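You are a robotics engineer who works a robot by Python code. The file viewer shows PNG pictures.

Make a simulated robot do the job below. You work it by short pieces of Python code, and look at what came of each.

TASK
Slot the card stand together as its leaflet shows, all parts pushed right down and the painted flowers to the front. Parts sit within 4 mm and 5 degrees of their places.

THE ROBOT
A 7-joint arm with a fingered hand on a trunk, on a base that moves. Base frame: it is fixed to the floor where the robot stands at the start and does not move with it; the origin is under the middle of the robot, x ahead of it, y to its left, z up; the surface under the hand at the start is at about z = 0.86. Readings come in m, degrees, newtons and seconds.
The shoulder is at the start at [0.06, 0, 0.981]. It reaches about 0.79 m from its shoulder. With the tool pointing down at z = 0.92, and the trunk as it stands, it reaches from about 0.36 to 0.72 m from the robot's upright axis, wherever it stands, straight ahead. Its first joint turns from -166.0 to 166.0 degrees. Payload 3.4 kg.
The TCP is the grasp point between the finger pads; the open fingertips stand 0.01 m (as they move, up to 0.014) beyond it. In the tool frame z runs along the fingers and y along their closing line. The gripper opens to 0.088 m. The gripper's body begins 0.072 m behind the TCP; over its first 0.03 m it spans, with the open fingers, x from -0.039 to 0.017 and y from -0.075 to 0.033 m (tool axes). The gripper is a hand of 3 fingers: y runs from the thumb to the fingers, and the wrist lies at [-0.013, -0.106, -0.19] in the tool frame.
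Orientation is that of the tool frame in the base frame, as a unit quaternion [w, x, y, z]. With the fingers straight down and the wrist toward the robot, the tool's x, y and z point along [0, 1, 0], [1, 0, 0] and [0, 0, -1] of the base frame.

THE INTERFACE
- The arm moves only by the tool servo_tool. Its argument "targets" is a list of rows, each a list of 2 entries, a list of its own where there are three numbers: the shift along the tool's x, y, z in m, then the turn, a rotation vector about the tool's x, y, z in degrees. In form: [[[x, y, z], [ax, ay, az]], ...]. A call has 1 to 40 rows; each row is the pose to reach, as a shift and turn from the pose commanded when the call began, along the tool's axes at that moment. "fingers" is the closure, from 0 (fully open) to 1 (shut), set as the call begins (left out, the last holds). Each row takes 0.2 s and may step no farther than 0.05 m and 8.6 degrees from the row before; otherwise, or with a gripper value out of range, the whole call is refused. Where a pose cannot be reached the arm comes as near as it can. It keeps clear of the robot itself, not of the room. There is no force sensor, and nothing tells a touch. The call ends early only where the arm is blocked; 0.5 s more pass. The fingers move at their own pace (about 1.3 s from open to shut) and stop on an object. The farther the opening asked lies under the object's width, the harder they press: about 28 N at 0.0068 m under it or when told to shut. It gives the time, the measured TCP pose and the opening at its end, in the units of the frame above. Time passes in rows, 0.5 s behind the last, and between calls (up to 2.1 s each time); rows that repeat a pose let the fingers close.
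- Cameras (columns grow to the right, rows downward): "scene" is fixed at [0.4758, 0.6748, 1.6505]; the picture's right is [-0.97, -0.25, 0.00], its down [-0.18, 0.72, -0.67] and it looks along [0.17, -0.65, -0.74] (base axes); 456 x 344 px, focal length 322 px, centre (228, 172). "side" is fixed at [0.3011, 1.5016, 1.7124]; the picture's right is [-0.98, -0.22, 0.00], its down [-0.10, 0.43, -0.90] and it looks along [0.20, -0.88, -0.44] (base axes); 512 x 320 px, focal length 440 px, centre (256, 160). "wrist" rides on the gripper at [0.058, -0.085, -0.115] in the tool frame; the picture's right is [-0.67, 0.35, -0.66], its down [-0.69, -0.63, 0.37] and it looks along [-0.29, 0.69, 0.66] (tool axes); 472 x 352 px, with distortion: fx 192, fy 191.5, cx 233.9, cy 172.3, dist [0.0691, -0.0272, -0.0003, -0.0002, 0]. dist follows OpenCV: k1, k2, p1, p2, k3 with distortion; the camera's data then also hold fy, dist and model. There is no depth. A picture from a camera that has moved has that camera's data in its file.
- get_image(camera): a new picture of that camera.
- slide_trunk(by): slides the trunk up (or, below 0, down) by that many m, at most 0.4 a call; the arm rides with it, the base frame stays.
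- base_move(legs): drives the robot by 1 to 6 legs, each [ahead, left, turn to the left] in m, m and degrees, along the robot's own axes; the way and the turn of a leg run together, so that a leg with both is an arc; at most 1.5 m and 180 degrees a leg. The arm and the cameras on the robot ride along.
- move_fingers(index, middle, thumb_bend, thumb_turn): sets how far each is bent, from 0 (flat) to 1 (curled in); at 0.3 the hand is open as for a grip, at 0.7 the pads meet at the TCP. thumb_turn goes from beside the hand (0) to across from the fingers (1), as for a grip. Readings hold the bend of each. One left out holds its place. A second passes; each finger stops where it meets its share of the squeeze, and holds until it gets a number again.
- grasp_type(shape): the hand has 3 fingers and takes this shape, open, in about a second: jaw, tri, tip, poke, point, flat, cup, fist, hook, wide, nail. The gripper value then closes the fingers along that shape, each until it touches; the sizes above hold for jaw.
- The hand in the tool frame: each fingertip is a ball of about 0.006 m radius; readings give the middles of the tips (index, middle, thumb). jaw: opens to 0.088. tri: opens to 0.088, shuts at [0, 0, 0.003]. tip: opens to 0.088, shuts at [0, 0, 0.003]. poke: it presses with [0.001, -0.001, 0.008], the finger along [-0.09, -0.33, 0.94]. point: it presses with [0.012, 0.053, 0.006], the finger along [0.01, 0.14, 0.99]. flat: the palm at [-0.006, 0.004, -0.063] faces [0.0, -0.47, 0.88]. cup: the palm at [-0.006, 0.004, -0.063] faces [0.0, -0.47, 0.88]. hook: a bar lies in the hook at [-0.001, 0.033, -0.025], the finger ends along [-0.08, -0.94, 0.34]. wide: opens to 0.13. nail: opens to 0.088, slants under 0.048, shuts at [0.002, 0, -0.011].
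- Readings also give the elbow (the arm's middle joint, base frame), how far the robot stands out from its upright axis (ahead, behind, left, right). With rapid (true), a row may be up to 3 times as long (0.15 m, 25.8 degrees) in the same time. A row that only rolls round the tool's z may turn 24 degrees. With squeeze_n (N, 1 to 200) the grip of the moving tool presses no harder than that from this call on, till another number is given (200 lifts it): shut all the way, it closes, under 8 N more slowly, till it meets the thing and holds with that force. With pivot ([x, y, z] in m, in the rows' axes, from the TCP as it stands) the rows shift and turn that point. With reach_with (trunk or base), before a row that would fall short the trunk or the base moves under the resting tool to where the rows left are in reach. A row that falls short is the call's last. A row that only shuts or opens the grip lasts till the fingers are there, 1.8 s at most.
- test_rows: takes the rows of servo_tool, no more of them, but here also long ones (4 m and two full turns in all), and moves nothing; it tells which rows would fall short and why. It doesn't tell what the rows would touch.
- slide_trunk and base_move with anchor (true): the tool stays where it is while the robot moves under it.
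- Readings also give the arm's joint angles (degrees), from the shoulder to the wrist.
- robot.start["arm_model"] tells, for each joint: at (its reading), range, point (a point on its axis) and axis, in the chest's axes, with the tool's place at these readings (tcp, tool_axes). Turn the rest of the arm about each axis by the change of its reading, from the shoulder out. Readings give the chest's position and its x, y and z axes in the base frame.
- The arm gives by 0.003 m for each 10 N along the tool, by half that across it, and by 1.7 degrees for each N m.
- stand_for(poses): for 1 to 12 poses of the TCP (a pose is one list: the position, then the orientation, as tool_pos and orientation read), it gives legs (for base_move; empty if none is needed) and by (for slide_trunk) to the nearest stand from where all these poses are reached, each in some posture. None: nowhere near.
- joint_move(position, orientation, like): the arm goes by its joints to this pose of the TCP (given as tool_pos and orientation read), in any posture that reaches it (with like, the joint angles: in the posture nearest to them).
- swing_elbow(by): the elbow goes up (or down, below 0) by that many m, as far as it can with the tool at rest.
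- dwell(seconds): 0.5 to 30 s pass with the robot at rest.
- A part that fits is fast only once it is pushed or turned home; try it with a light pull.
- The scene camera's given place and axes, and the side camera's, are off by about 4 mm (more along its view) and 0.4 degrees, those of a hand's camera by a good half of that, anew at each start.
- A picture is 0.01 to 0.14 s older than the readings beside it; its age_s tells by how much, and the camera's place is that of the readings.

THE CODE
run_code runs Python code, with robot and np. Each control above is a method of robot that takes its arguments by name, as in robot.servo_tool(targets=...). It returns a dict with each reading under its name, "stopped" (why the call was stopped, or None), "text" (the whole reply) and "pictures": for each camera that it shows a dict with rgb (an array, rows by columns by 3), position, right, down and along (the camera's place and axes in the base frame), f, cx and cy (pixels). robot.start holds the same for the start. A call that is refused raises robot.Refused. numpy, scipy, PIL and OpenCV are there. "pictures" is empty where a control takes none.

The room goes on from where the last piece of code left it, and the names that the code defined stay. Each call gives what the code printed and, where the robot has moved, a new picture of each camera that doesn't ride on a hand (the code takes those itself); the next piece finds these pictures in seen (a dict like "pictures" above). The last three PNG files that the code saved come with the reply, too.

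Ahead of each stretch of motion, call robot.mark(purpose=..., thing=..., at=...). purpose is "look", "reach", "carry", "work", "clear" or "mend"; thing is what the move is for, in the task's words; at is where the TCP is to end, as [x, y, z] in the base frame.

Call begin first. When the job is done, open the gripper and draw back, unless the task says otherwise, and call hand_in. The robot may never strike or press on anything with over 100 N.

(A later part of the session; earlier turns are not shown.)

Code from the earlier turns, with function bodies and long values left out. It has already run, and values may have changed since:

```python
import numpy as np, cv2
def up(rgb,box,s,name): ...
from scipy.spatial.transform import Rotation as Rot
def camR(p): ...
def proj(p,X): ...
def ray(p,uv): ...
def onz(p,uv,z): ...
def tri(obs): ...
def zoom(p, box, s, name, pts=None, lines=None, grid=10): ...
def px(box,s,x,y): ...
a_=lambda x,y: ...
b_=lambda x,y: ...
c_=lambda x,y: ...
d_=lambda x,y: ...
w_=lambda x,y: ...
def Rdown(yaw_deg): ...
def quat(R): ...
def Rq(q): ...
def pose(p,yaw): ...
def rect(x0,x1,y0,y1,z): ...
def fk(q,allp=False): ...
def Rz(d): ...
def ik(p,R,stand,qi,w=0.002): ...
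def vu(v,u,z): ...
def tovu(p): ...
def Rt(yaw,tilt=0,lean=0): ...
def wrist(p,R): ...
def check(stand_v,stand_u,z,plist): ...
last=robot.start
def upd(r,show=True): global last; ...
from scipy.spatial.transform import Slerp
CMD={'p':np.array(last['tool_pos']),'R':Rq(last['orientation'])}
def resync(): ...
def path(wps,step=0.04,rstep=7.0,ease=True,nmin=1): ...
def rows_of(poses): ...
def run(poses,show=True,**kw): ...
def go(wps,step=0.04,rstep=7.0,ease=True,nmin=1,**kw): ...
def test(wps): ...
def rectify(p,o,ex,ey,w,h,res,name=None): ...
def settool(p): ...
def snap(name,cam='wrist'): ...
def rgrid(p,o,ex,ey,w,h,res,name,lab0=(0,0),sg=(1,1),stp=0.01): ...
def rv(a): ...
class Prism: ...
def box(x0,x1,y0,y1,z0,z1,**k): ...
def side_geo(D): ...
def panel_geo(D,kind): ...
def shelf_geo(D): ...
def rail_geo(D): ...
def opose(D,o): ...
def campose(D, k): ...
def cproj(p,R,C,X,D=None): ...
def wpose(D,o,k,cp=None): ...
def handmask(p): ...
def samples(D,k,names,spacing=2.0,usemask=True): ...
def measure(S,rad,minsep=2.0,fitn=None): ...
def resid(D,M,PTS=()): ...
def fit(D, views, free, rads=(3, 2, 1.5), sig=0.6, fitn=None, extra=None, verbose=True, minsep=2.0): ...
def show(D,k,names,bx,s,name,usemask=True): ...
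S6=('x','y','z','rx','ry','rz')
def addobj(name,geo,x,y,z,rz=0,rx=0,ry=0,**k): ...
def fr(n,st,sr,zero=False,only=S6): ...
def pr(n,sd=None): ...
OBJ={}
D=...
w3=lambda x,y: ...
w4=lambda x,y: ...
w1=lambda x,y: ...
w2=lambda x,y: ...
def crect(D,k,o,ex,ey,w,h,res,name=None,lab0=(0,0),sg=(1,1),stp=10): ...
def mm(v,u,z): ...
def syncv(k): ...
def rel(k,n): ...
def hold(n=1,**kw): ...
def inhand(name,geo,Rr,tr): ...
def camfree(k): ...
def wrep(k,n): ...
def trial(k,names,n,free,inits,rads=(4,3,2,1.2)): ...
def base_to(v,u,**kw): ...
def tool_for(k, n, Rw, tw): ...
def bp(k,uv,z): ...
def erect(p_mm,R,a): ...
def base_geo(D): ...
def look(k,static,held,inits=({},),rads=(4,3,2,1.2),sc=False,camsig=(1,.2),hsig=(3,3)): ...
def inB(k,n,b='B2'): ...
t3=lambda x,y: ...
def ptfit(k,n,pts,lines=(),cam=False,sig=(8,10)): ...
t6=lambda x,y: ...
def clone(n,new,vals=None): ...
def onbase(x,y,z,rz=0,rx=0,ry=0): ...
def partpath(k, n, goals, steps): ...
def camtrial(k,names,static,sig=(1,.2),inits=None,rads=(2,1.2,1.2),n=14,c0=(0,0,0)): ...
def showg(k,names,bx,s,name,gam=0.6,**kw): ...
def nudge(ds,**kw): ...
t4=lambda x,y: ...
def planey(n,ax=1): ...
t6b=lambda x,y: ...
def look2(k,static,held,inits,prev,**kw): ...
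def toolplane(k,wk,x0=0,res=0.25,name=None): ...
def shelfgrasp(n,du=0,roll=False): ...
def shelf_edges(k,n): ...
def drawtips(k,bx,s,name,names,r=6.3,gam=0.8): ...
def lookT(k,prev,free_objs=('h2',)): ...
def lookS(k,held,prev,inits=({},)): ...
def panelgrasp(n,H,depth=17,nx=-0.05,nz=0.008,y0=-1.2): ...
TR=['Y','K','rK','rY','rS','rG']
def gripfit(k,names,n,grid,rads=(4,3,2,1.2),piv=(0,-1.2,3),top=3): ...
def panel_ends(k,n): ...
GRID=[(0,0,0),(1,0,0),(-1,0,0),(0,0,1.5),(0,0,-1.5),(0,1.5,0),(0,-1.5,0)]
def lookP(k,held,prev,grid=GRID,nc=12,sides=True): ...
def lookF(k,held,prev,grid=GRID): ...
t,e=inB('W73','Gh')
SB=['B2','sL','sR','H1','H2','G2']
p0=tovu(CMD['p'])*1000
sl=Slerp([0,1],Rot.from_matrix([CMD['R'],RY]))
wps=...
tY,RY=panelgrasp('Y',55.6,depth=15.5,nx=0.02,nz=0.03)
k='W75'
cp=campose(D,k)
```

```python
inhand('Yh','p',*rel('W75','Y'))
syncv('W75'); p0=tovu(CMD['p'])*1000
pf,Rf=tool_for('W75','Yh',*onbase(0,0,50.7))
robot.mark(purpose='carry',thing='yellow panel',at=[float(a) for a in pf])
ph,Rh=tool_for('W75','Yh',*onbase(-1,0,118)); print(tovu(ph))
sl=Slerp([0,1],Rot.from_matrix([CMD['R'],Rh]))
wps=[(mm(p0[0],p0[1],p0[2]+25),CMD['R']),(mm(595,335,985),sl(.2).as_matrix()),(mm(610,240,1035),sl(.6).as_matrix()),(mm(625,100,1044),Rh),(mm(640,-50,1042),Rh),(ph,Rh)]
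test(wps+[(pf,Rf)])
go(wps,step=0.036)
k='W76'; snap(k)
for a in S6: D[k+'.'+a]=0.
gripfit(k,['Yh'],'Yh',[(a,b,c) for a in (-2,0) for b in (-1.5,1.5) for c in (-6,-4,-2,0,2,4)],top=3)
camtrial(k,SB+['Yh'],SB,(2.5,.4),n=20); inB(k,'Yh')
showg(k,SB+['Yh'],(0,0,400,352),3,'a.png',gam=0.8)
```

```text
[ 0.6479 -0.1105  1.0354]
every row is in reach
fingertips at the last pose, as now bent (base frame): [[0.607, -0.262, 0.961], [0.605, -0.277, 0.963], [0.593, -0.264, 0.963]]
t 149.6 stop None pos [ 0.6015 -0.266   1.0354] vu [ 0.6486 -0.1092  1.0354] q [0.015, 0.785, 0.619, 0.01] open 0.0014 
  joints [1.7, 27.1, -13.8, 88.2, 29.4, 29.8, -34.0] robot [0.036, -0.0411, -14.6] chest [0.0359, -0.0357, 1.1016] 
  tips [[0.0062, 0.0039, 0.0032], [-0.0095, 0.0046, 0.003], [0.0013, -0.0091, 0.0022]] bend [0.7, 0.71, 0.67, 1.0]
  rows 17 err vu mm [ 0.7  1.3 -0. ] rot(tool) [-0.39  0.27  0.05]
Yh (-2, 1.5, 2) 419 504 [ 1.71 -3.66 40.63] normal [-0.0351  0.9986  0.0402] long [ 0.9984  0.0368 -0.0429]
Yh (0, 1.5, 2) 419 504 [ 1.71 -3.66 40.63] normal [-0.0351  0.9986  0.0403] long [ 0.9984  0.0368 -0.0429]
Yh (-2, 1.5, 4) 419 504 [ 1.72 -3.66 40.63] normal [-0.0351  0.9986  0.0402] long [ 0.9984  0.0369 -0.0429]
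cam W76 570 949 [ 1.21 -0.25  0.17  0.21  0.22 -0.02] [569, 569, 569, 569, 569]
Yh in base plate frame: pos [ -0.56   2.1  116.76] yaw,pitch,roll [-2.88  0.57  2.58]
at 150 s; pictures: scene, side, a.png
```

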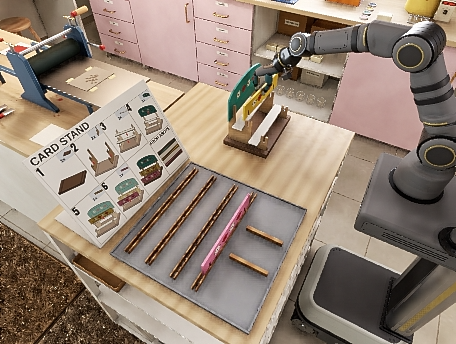

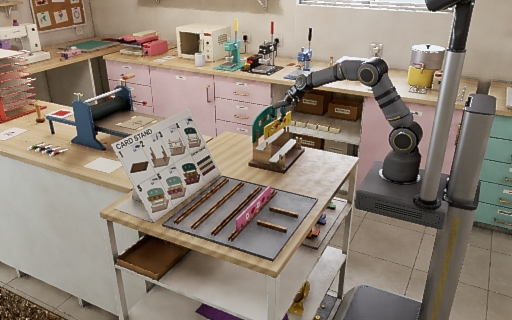

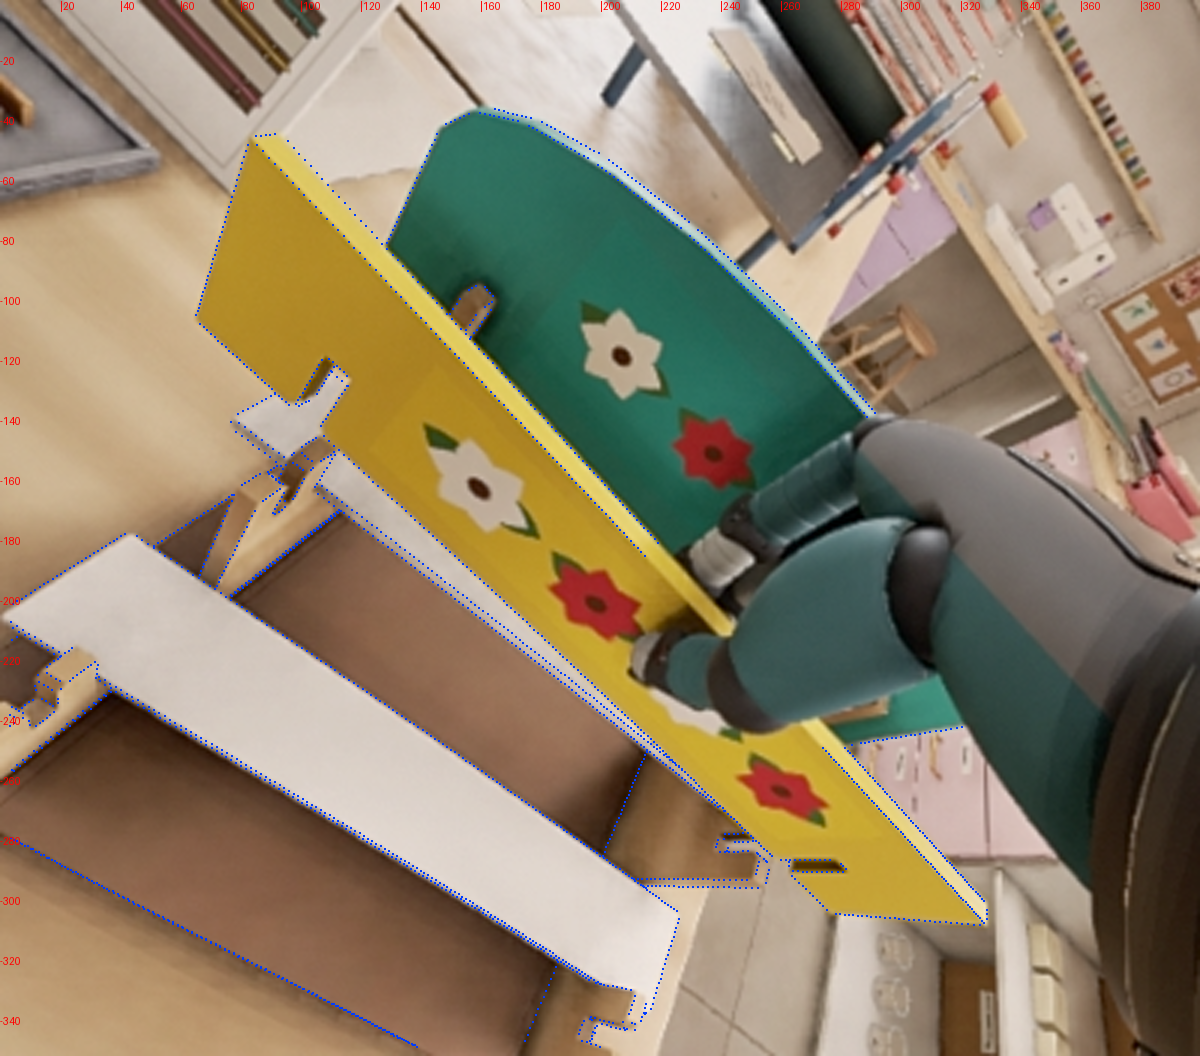

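```python
def refstat(k,names,prev=None,nr=8,gfree=('G2',)):
    Dsave=dict(D); res=[]; rng=np.random.default_rng(1)
    c0=np.array([D[k+'.'+a] for a in 'xyz'])
    for c in [c0,np.zeros(3)]+[rng.normal(0,1.1,3) for i in range(nr)]:
        D.update(Dsave); D.update({k+'.'+a:v for a,v in zip(S6,list(c)+[0,0,0])})
        free={**fr(k,1.2,.12,True),**fr('B2',.3,.12,only=('x','y','rz')),**fr('sL',.3,.5,only=('x','y','rx')),**fr('sR',.3,.5,only=('x','y','rx')),**fr('H1',.4,.1,only=('x','y','rz')),**fr('H2',.4,.1,only=('x','y','rz'))}
        for g in gfree: free.update(fr(g,.5,.5))
        fit(D,{k:names},free,rads=(2.5,1.5,1.2),fitn=SB,verbose=False)
        r=np.concatenate(resid(D,fit.M)); sc=np.sum(np.exp(-(r/0.35)**2)); res.append((sc,len(r),dict(D)))
    res.sort(key=lambda z:-z[0]); D.update(res[0][2]); print('static',[(round(z[0]),z[1]) for z in res[:4]])
    for n in ['B2','sL','sR']+list(gfree)+[k]: pr(n)
    Rb,tb=opose(D,OBJ['B2'])
def slots(x,ztop):
    Rb,tb=opose(D,OBJ['B2']); out=[]
    for s_ in ('sL','sR'):
        Ro,to=opose(D,OBJ[s_]); out.append(Rb.T@(Ro@np.array([x,0,ztop+14.3])+to-tb))
    print('  slot tops',np.round(out,1).tolist()); return np.array(out)
def lookF(k,held,prev,x,ztop,grid=GRID,gfree=('G2',)):
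    snap(k); names=SB+[held]
    for a in S6: D[k+'.'+a]=0.
    gripfit(k,names,held,grid,top=1)
    for a in 'xyz': D[k+'.'+a]=D[prev+'.'+a]
    refstat(k,names,gfree=gfree)
    print('tool',campose(D,k)[3]); inB(k,held); panel_ends(k,held); return slots(x,ztop)
refstat(k,SB+['Yh']); inB(k,'Yh'); panel_ends(k,'Yh'); sp=slots(0,100.7)
syncv(k); c=sp.mean(0)
run(partpath(k,'Yh',[onbase(c[0],c[1],105.5)],[[0.45,0.85,1.0]]))
sp=lookF('W77','Yh','W76',0,100.7); k='W77'
showg(k,SB+['Yh'],(30,80,170,220),7,'a.png',gam=0.8)
showg(k,SB+['Yh'],(190,240,340,352),7,'b.png',gam=0.8)
```

```text
static [(758, 948), (757, 947), (757, 947), (756, 946)]
B2 x=647.15 y=-110.86 z=876.81 rx=0.00 ry=0.00 rz=1.61
sL x=0.18 y=100.06 z=-14.31 rx=0.02 ry=-0.13 rz=-0.13
sR x=-0.19 y=-99.91 z=-14.30 rx=0.03 ry=0.03 rz=0.00
G2 x=61.75 y=-0.48 z=95.91 rx=0.02 ry=0.07 rz=0.21
W76 x=0.90 y=0.42 z=0.67 rx=0.14 ry=0.05 rz=-0.02
Yh in base plate frame: pos [ -0.75   2.67 117.25] yaw,pitch,roll [-2.86  0.5   2.41]
  notch 100 mouth [  4.3 102.5 121.5] top [  4.4 101.4 146.4]
  notch -100 mouth [ -5.8 -97.1 113. ] top [ -5.6 -98.2 138. ]
  slot tops [[-0.1, 100.0, 100.7], [-0.1, -100.0, 100.7]]
t 150.6 stop None pos [ 0.6002 -0.2666  1.0214] vu [ 0.6475 -0.1101  1.0214] q [0.028, 0.77, 0.638, -0.006] open 0.0014 
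  joints [2.9, 27.8, -11.9, 89.6, 29.8, 27.3, -38.5] robot [0.036, -0.0411, -14.6] chest [0.0359, -0.0357, 1.1016] 
  tips [[0.0062, 0.0039, 0.0032], [-0.0095, 0.0046, 0.003], [0.0013, -0.0091, 0.0022]] bend [0.7, 0.71, 0.67, 1.0]
  rows 3 err vu mm [-1.7  0.5 -1.7] rot(tool) [ 0.19 -0.04  0.08]
Yh (-1, 0, 0) 323 441 [ 1.85 -3.78 40.81] normal [-0.0357  0.9983  0.0453] long [ 0.9984  0.0377 -0.0425]
static [(547, 676), (545, 673), (545, 673), (545, 672)]
B2 x=647.13 y=-110.78 z=876.81 rx=0.00 ry=0.00 rz=1.66
sL x=0.12 y=100.05 z=-14.31 rx=-0.09 ry=-0.13 rz=-0.13
sR x=-0.15 y=-99.83 z=-14.30 rx=0.10 ry=0.03 rz=0.00
G2 x=61.73 y=-0.25 z=96.20 rx=-0.03 ry=-0.13 rz=0.15
W77 x=0.34 y=-1.17 z=0.16 rx=0.05 ry=-0.00 rz=0.04
tool [ 648.1789 -109.6501 1021.386 ]
Yh in base plate frame: pos [ -1.26   1.05 103.62] yaw,pitch,roll [-0.1   0.5  -0.04]
  notch 100 mouth [ -1.1 101.  103.6] top [ -0.9 101.1 128.5]
  notch -100 mouth [ -1.4 -99.  103.7] top [ -1.2 -98.9 128.7]
  slot tops [[-0.1, 100.2, 100.7], [-0.1, -100.0, 100.7]]
at 151 s; pictures: scene, side, a.png, b.png
```

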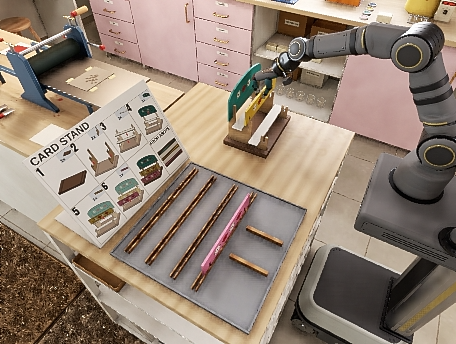

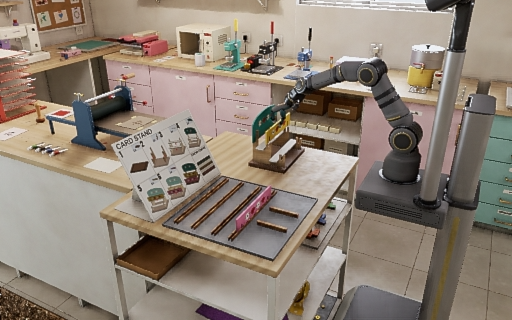

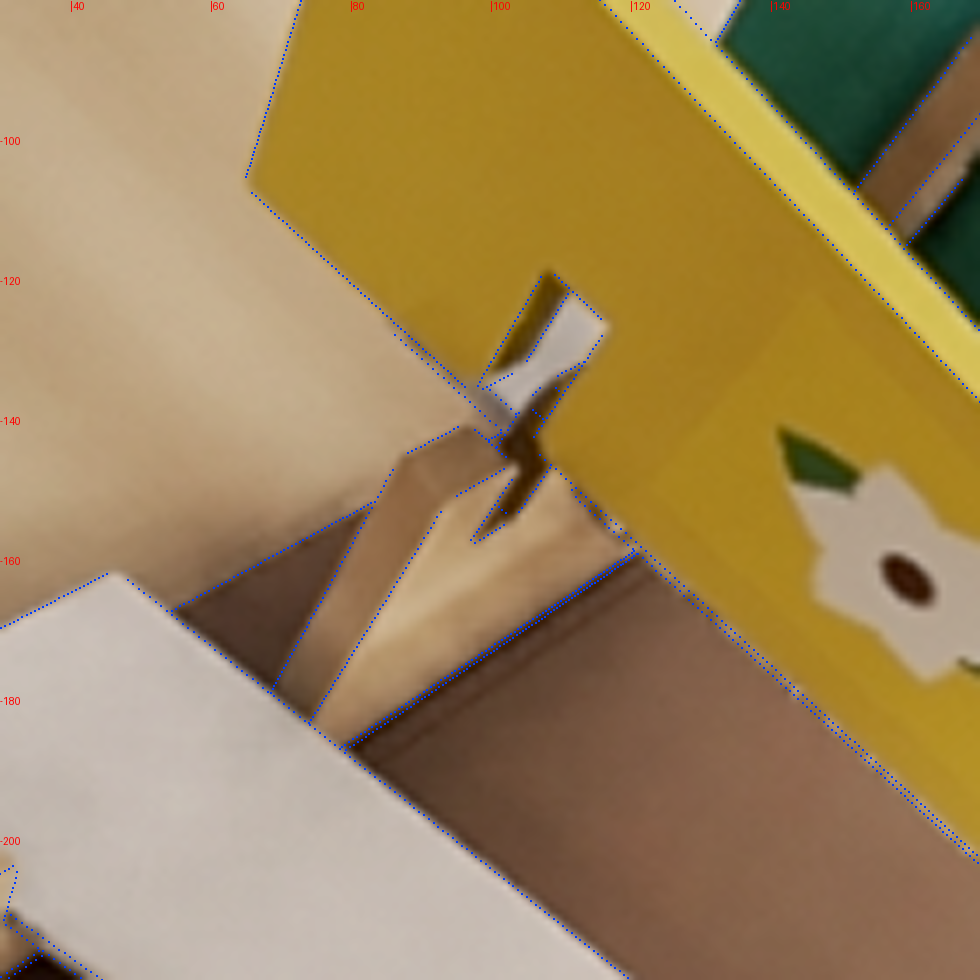

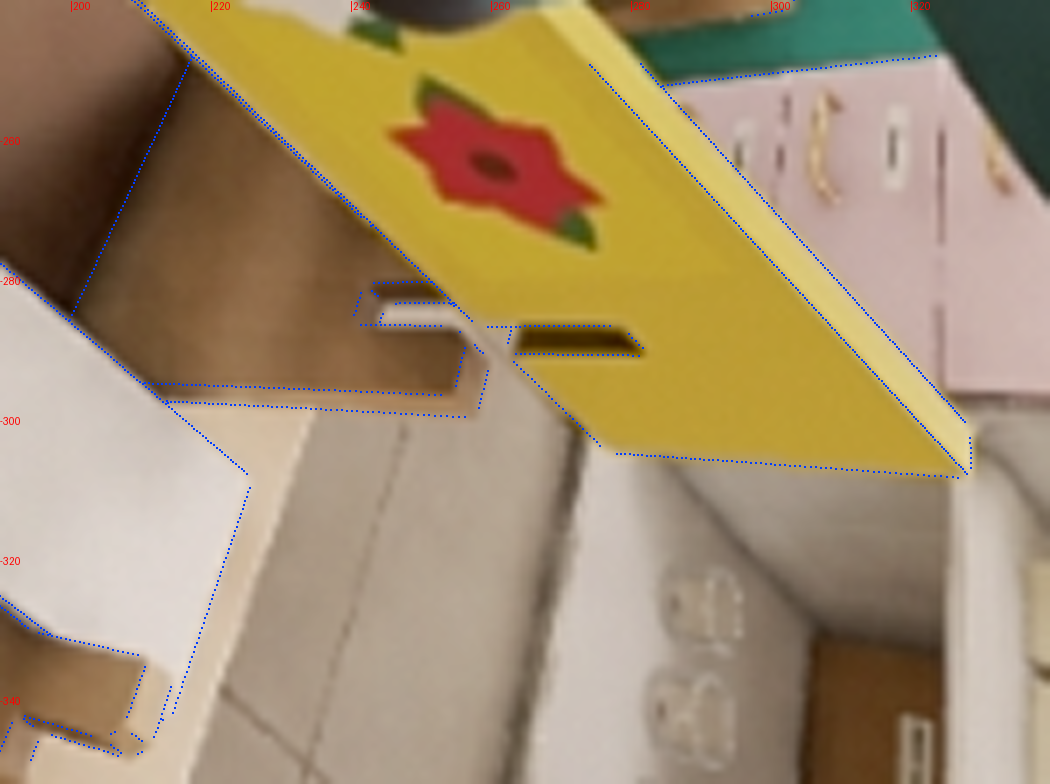

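```python
syncv(k)
run(partpath(k,'Yh',[onbase(-0.1,0.1,101.5),onbase(-0.1,0.1,79)],[[1.0],[0.3,0.7,1.0]]))
sp=lookF('W78','Yh','W77',0,100.7); k='W78'
```

```text
t 151.9 stop None pos [ 0.6028 -0.2671  0.9953] vu [ 0.6501 -0.1099  0.9953] q [0.031, 0.77, 0.638, -0.001] open 0.0014 
  joints [5.6, 29.7, -8.6, 91.6, 32.8, 23.0, -42.5] robot [0.036, -0.0411, -14.6] chest [0.0359, -0.0358, 1.1016] 
  tips [[0.0062, 0.0039, 0.0032], [-0.0095, 0.0046, 0.003], [0.0013, -0.0091, 0.0022]] bend [0.7, 0.7, 0.67, 1.0]
  rows 4 err vu mm [ 1.1  0.7 -1.5] rot(tool) [-0.15  0.17  0.18]
Yh (0, 0, 1.5) 375 459 [ 2.28 -3.7  41.12] normal [-0.0152  0.9987  0.049 ] long [ 0.9985  0.0177 -0.0512]
static [(511, 623), (510, 623), (510, 623), (510, 623)]
B2 x=647.16 y=-110.78 z=876.81 rx=0.00 ry=0.00 rz=1.67
sL x=0.06 y=100.08 z=-14.31 rx=-0.08 ry=-0.13 rz=-0.13
sR x=-0.10 y=-99.81 z=-14.30 rx=0.20 ry=0.03 rz=0.00
G2 x=61.78 y=-0.10 z=96.11 rx=-0.07 ry=-0.19 rz=0.05
W78 x=-0.52 y=-0.09 z=-0.37 rx=0.00 ry=-0.01 rz=0.01
tool [ 648.4579 -110.721   995.7441]
Yh in base plate frame: pos [-0.59  0.51 77.63] yaw,pitch,roll [1.03 0.23 0.58]
  notch 100 mouth [ -2.4 100.5  78.6] top [ -2.3 100.2 103.6]
  notch -100 mouth [  1.2 -99.5  76.6] top [  1.3 -99.7 101.6]
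  slot tops [[-0.2, 100.2, 100.7], [-0.0, -100.2, 100.7]]
at 152 s; pictures: scene, side
```

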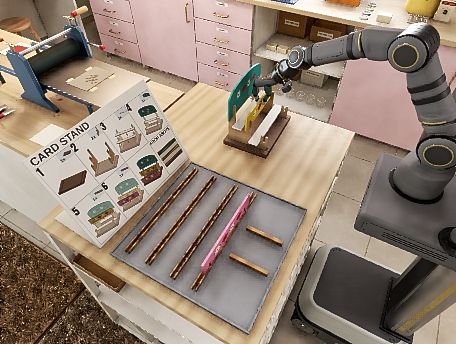

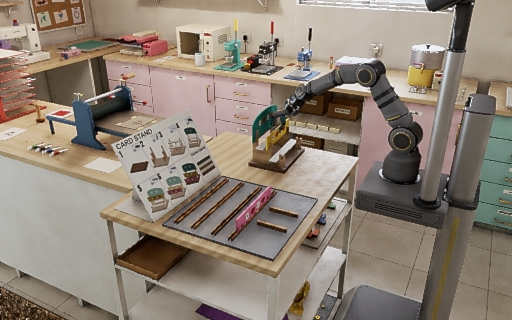

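```python
showg(k,SB+['Yh'],(30,60,170,200),7,'a.png',gam=0.8)
showg(k,SB+['Yh'],(200,240,350,352),7,'b.png',gam=0.8)
```

```text
at 152 s; pictures: a.png, b.png
```

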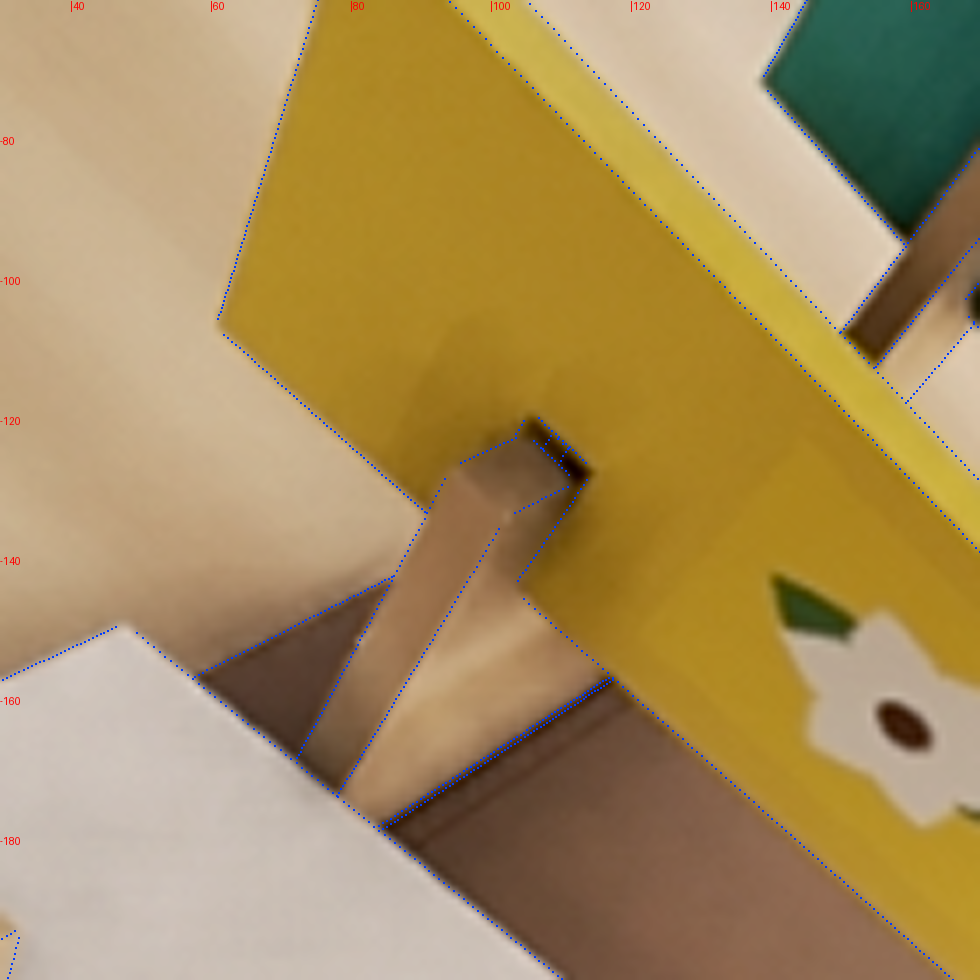

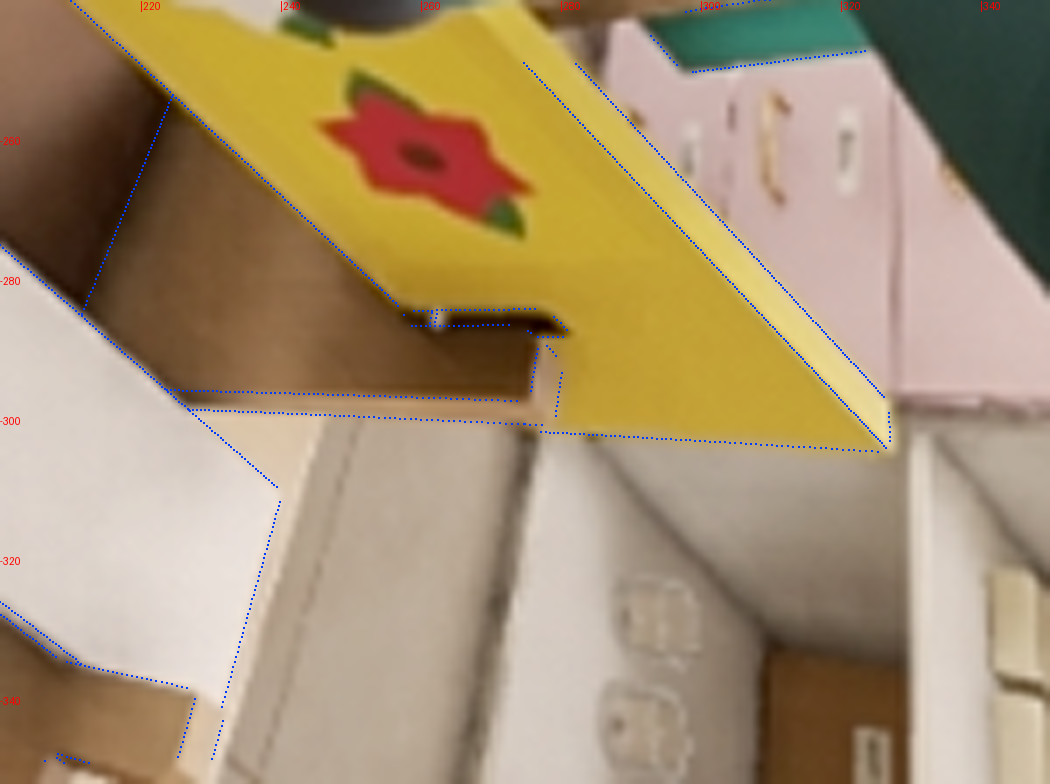

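```python
syncv(k)
run(partpath(k,'Yh',[onbase(0.0,0.1,77.6,rz=-0.1),onbase(0.0,0.1,69,rz=-0.1)],[[1.0],[0.35,1.0]]))
sp=lookF('W79','Yh','W78',0,100.7); k='W79'
showg(k,SB+['Yh'],(30,60,170,200),7,'a.png',gam=0.8)
showg(k,SB+['Yh'],(200,240,350,352),7,'b.png',gam=0.8)
```

```text
t 152.9 stop None pos [ 0.6013 -0.2664  0.9885] vu [ 0.6485 -0.1096  0.9885] q [0.036, 0.775, 0.631, -0.004] open 0.0014 
  joints [4.6, 30.4, -9.1, 92.3, 32.5, 20.9, -41.4] robot [0.036, -0.0411, -14.6] chest [0.0357, -0.0356, 1.1016] 
  tips [[0.0062, 0.0039, 0.0032], [-0.0095, 0.0046, 0.003], [0.0013, -0.0091, 0.0022]] bend [0.7, 0.7, 0.67, 1.0]
  rows 3 err vu mm [-0.4  1.1  1.4] rot(tool) [-0.15  0.03 -0.09]
Yh (-1, 0, 0) 351 437 [ 1.18 -4.27 40.89] normal [-0.0165  0.998   0.0611] long [ 0.9996  0.0178 -0.0213]
static [(511, 660), (510, 659), (510, 659), (510, 659)]
B2 x=647.18 y=-110.77 z=876.81 rx=0.00 ry=0.00 rz=1.63
sL x=0.13 y=99.83 z=-14.31 rx=0.17 ry=-0.13 rz=-0.13
sR x=-0.18 y=-99.73 z=-14.30 rx=0.43 ry=0.03 rz=0.00
G2 x=61.88 y=-0.61 z=95.92 rx=-0.11 ry=-0.17 rz=-0.10
W79 x=-0.31 y=-0.06 z=-0.09 rx=0.02 ry=0.06 rz=-0.04
tool [ 649.3704 -110.3218  988.0507]
Yh in base plate frame: pos [-0.04 -0.57 70.18] yaw,pitch,roll [-0.17  0.64 -1.68]
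  notch 100 mouth [ 0.2 99.4 67.2] top [  0.5 100.1  92.2]
  notch -100 mouth [  -0.3 -100.5   73.1] top [ -0.  -99.8  98.1]
  slot tops [[-0.1, 99.5, 100.7], [-0.1, -100.6, 100.7]]
at 153 s; pictures: scene, side, a.png, b.png
```

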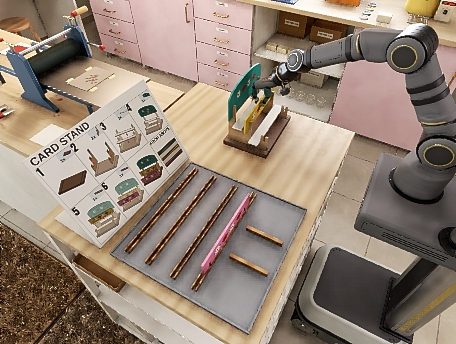

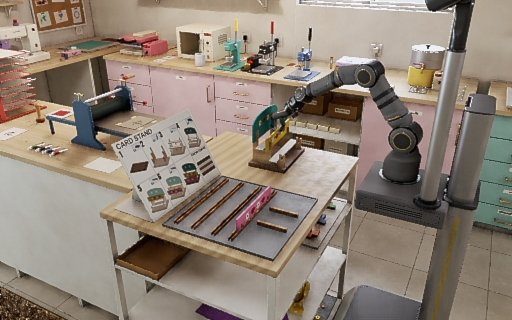

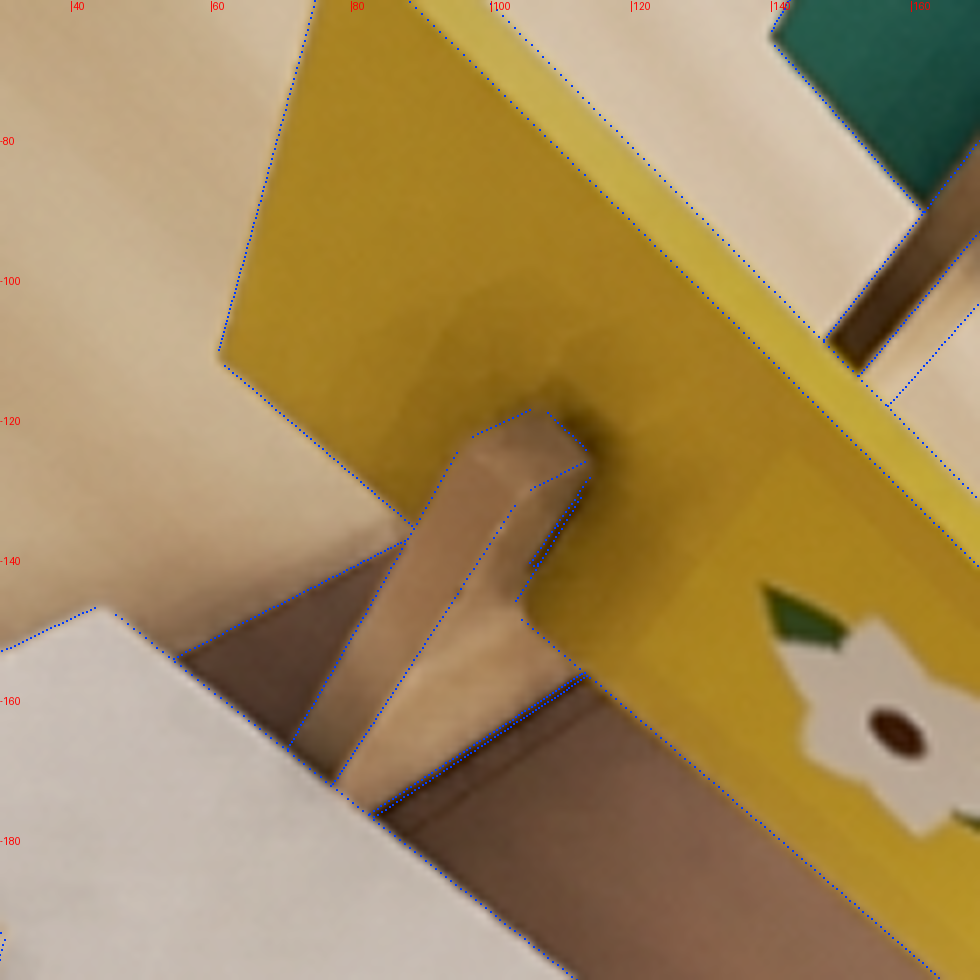

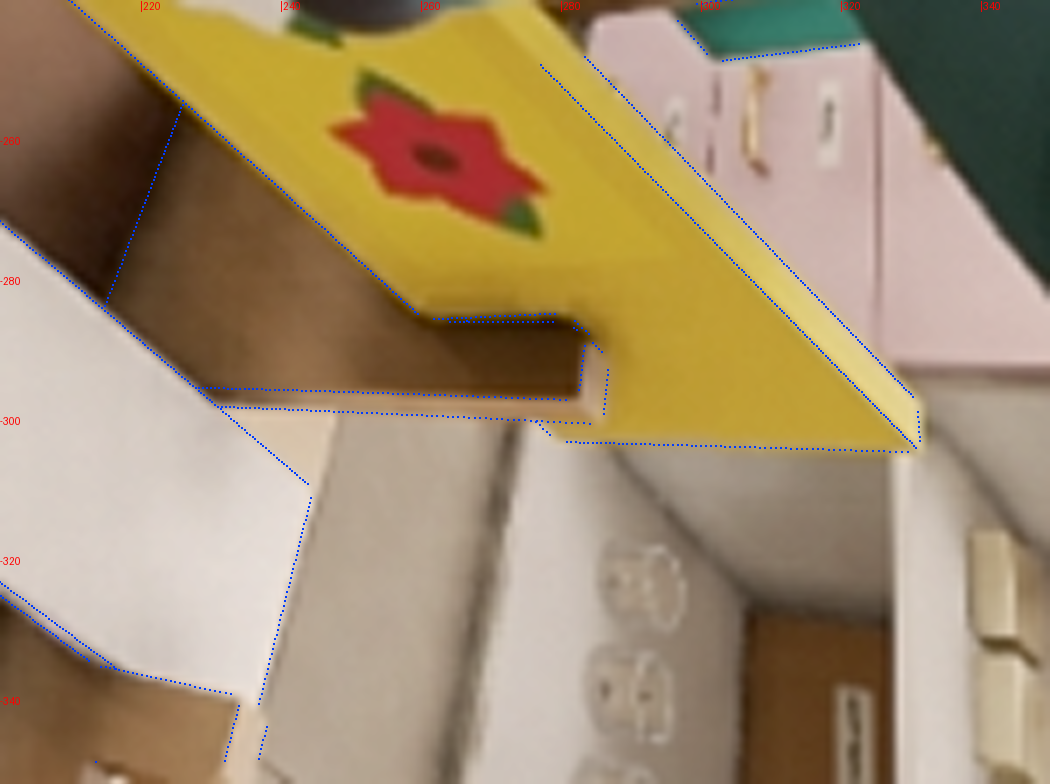

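```python
syncv(k)
run(partpath(k,'Yh',[onbase(0.0,-0.1,66,rz=-0.1),onbase(0.0,0.0,51.5,rz=-0.1)],[[1.0],[0.4,0.78,1.0]]))
sp=lookF('W80','Yh','W79',0,100.7,grid=GRID+[(0,3,0),(0,-3,0)]); k='W80'
showg(k,SB+['Yh'],(30,60,170,200),7,'a.png',gam=0.8)
showg(k,SB+['Yh'],(200,240,350,352),7,'b.png',gam=0.8)
```

```text
t 154.1 stop None pos [ 0.6014 -0.2692  0.9682] vu [ 0.6493 -0.1123  0.9682] q [0.033, 0.774, 0.632, 0.011] open 0.0014 
  joints [10.2, 32.0, -3.2, 93.6, 37.0, 17.8, -47.6] robot [0.036, -0.0411, -14.6] chest [0.0359, -0.0358, 1.1016] 
  tips [[0.0062, 0.0039, 0.0032], [-0.0095, 0.0046, 0.003], [0.0013, -0.0091, 0.0022]] bend [0.7, 0.7, 0.67, 1.0]
  rows 4 err vu mm [ 0.3 -1.4 -1.2] rot(tool) [-0.25 -0.12 -0.26]
Yh (0, 1.5, 0) 373 445 [ 1.57 -4.32 41.2 ] normal [-0.0241  0.9975  0.0666] long [ 0.9993  0.0259 -0.0269]
static [(746, 1008), (746, 1008), (746, 1008), (746, 1008)]
B2 x=647.19 y=-110.73 z=876.81 rx=0.00 ry=0.00 rz=1.63
sL x=0.20 y=99.88 z=-14.31 rx=0.25 ry=-0.13 rz=-0.13
sR x=-0.14 y=-99.71 z=-14.30 rx=0.64 ry=0.03 rz=0.00
G2 x=61.51 y=-0.95 z=96.39 rx=0.06 ry=-0.09 rz=0.07
W80 x=-0.21 y=-0.65 z=0.25 rx=-0.05 ry=0.06 rz=0.01
tool [ 649.2996 -111.5524  969.6158]
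Yh in base plate frame: pos [ 0.43 -0.31 51.38] yaw,pitch,roll [-0.21  0.06  0.29]
  notch 100 mouth [ 0.8 99.7 51.9] top [ 0.8 99.6 76.9]
  notch -100 mouth [   0.1 -100.3   50.9] top [   0.1 -100.4   75.9]
  slot tops [[-0.1, 99.4, 100.7], [-0.1, -101.0, 100.7]]
at 154 s; pictures: scene, side, a.png, b.png
```

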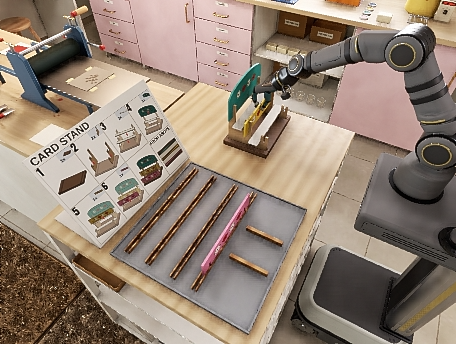

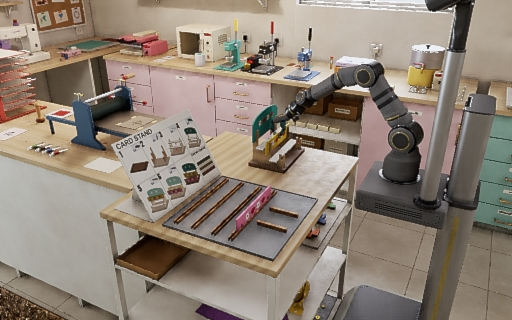

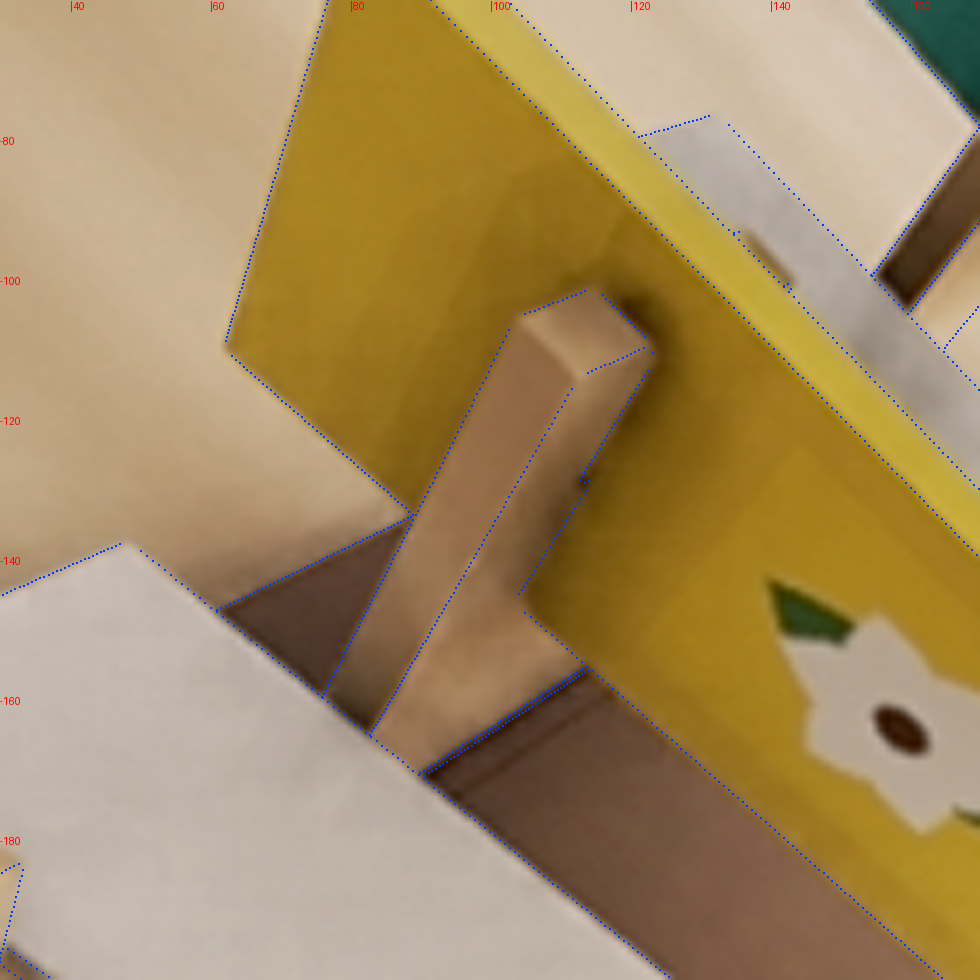

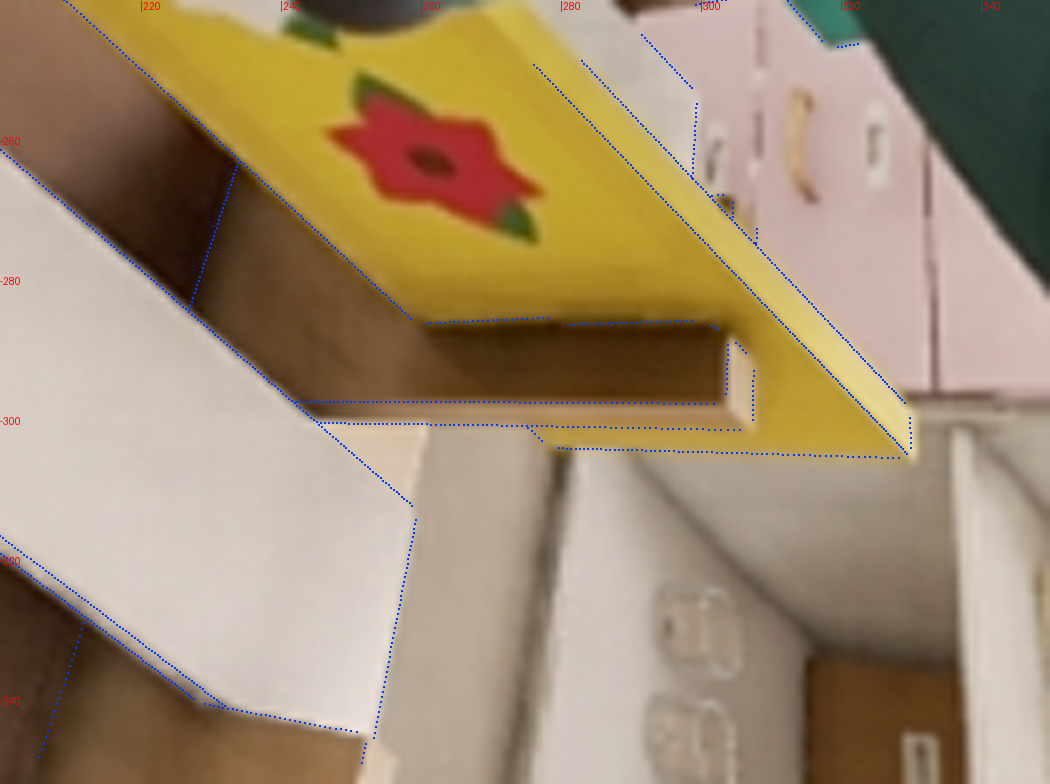

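```python
robot.mark(purpose='work',thing='yellow panel',at=[float(a) for a in CMD['p']+mm(0,0.5,-4.5)])
nudge([(-0.3,0.5,-4.5)])
sp=lookF('W81','Yh','W80',0,100.7); k='W81'
```

```text
t 154.5 stop None pos [ 0.6021 -0.2684  0.9672] vu [ 0.6497 -0.1114  0.9672] q [0.035, 0.773, 0.633, 0.013] open 0.0013 
  joints [10.6, 32.2, -2.7, 93.7, 37.2, 17.3, -48.0] robot [0.036, -0.0411, -14.6] chest [0.0345, -0.0356, 1.1013] 
  tips [[0.0062, 0.0039, 0.0032], [-0.0095, 0.0046, 0.003], [0.0002, -0.0089, 0.0018]] bend [0.7, 0.71, 0.67, 1.0]
  rows 1 err vu mm [ 1.1 -0.9  2.3] rot(tool) [-0.58 -0.08 -0.42]
Yh (0, 0, 1.5) 375 451 [ 1.23 -4.34 40.33] normal [-0.0232  0.9974  0.0679] long [ 0.9995  0.0245 -0.0196]
static [(792, 1028), (792, 1028), (792, 1028), (792, 1028)]
B2 x=647.18 y=-110.72 z=876.81 rx=0.00 ry=0.00 rz=1.61
sL x=0.27 y=99.76 z=-14.31 rx=0.10 ry=-0.13 rz=-0.13
sR x=-0.23 y=-99.72 z=-14.30 rx=0.58 ry=0.03 rz=0.00
G2 x=61.42 y=-0.79 z=96.50 rx=0.10 ry=-0.02 rz=0.06
W81 x=0.13 y=-0.17 z=-0.05 rx=-0.07 ry=0.08 rz=-0.02
tool [ 649.2266 -111.3418  968.0009]
Yh in base plate frame: pos [ 0.46 -0.4  50.63] yaw,pitch,roll [-0.19 -0.07 -0.1 ]
  notch 100 mouth [ 0.8 99.6 50.5] top [ 0.8 99.6 75.5]
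  notch -100 mouth [   0.1 -100.4   50.8] top [   0.1 -100.4   75.8]
  slot tops [[0.0, 99.6, 100.7], [-0.2, -100.9, 100.7]]
at 155 s; pictures: scene, side
```

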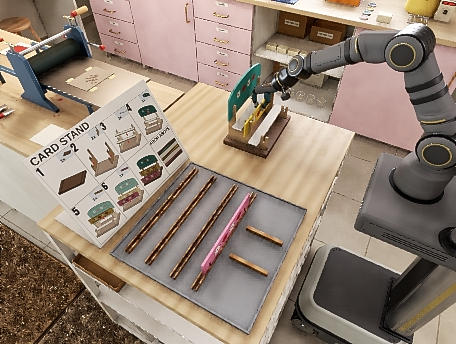

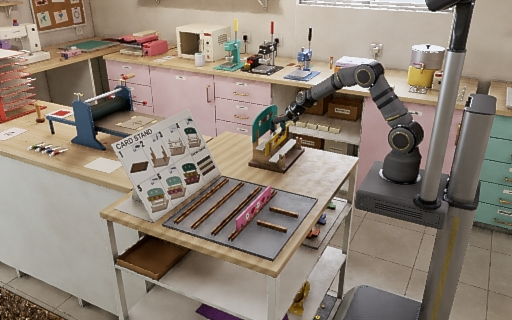

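```python
t,e=inB('W81','Yh'); addobj('Y2','p',0.1,t[1],t[2],rz=0,parent='B2'); SB=['B2','sL','sR','H1','H2','G2','Y2']
robot.mark(purpose='clear',thing='yellow panel',at=[float(a) for a in mm(648,-111,1003)])
run([(CMD['p']+mm(0,0,3),CMD['R'])],fingers=0.68)
if last['opening']<0.016: hold(1,fingers=0.68)
TR=['K','rK','rY','rS','rG']
tK,RK=panelgrasp('K',55.6,depth=15.5,nx=-0.01,nz=0.04); print(tK)
robot.mark(purpose='reach',thing='pink panel',at=[float(a) for a in mm(*tK)])
p0=tovu(CMD['p'])*1000
sl=Slerp([0,1],Rot.from_matrix([CMD['R'],RK]))
wps=[(mm(p0[0],p0[1],1002),CMD['R']),(mm(618,-65,1016),sl(.2).as_matrix()),(mm(562,130,1005),sl(.6).as_matrix()),(mm(527,320,965),RK),(mm(tK[0],tK[1],938),RK)]
test(wps+[(mm(*tK),RK)])
assert last['opening']>0.016
go(wps,step=0.042)
k='W82'; snap(k)
camtrial(k,TR,TR,(2.5,.4),n=16); cp=campose(D,k); print(cp[3])
fit(D,{k:TR},{**fr('K',1,1,only=('x','y','ry','rz')),**fr(k,.3,.05)},rads=(1.5,1.2),verbose=True); pr('K')
showg(k,TR,(0,0,472,352),2.6,'a.png',gam=0.8)
```

```text
Yh in base plate frame: pos [ 0.46 -0.4  50.63] yaw,pitch,roll [-0.19 -0.07 -0.1 ]
t 155.3 stop None pos [ 0.602  -0.2681  0.9667] vu [ 0.6496 -0.1111  0.9667] q [0.033, 0.774, 0.632, 0.011] open 0.004 
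  joints [10.4, 32.1, -2.9, 93.8, 37.1, 17.5, -47.8] robot [0.036, -0.0411, -14.6] chest [0.0359, -0.0382, 1.1023] 
  tips [[0.0061, 0.0071, 0.0041], [-0.009, 0.0068, 0.0046], [0.0002, -0.0113, 0.0029]] bend [0.68, 0.69, 0.66, 1.0]
  rows 1 err vu mm [ 0.9 -0.6 -1.2] rot(tool) [-0.25 -0.12 -0.26]
t 155.9 stop None pos [ 0.6021 -0.268   0.9668] vu [ 0.6496 -0.111   0.9668] q [0.033, 0.773, 0.633, 0.011] open 0.026 
  joints [10.4, 32.1, -2.9, 93.8, 37.1, 17.5, -47.8] robot [0.036, -0.0411, -14.6] chest [0.0359, -0.0382, 1.1024] 
  tips [[0.0051, 0.0199, 0.0038], [-0.0082, 0.0194, 0.0034], [0.0008, -0.0209, 0.0031]] bend [0.57, 0.57, 0.58, 1.0]
  rows 1 err vu mm [ 1.  -0.5 -1.1] rot(tool) [-0.25 -0.12 -0.42]
[523.3282 357.0637 904.2677]
every row is in reach
fingertips at the last pose, as now bent (base frame): [[0.614, 0.215, 0.899], [0.611, 0.201, 0.9], [0.573, 0.22, 0.899]]
t 160.0 stop None pos [0.5927 0.2196 0.9386] vu [0.5201 0.3592 0.9386] q [0.018, 0.783, 0.621, 0.01] open 0.0264 
  joints [-79.7, 51.6, -43.3, 80.9, 1.9, 31.8, 53.8] robot [0.036, -0.0411, -14.6] chest [0.035, -0.0347, 1.1019] 
  tips [[0.0051, 0.0199, 0.0038], [-0.0082, 0.0194, 0.0034], [0.0008, -0.0209, 0.0031]] bend [0.57, 0.57, 0.58, 1.0]
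  rows 14 err vu mm [-3.2  2.1  0.6] rot(tool) [-0.11 -0.22 -0.58]
cam W82 994 1253 [ 0.49 -1.42 -0.33 -0.11  0.05  0.06] [994, 994, 994, 994, 994]
[520.091  357.7417 937.5845]
n 1253 med|r| 0.078
K x=522.45 y=356.08 z=864.12 rx=-0.12 ry=-0.29 rz=-0.04
at 160 s; pictures: scene, side, a.png
```

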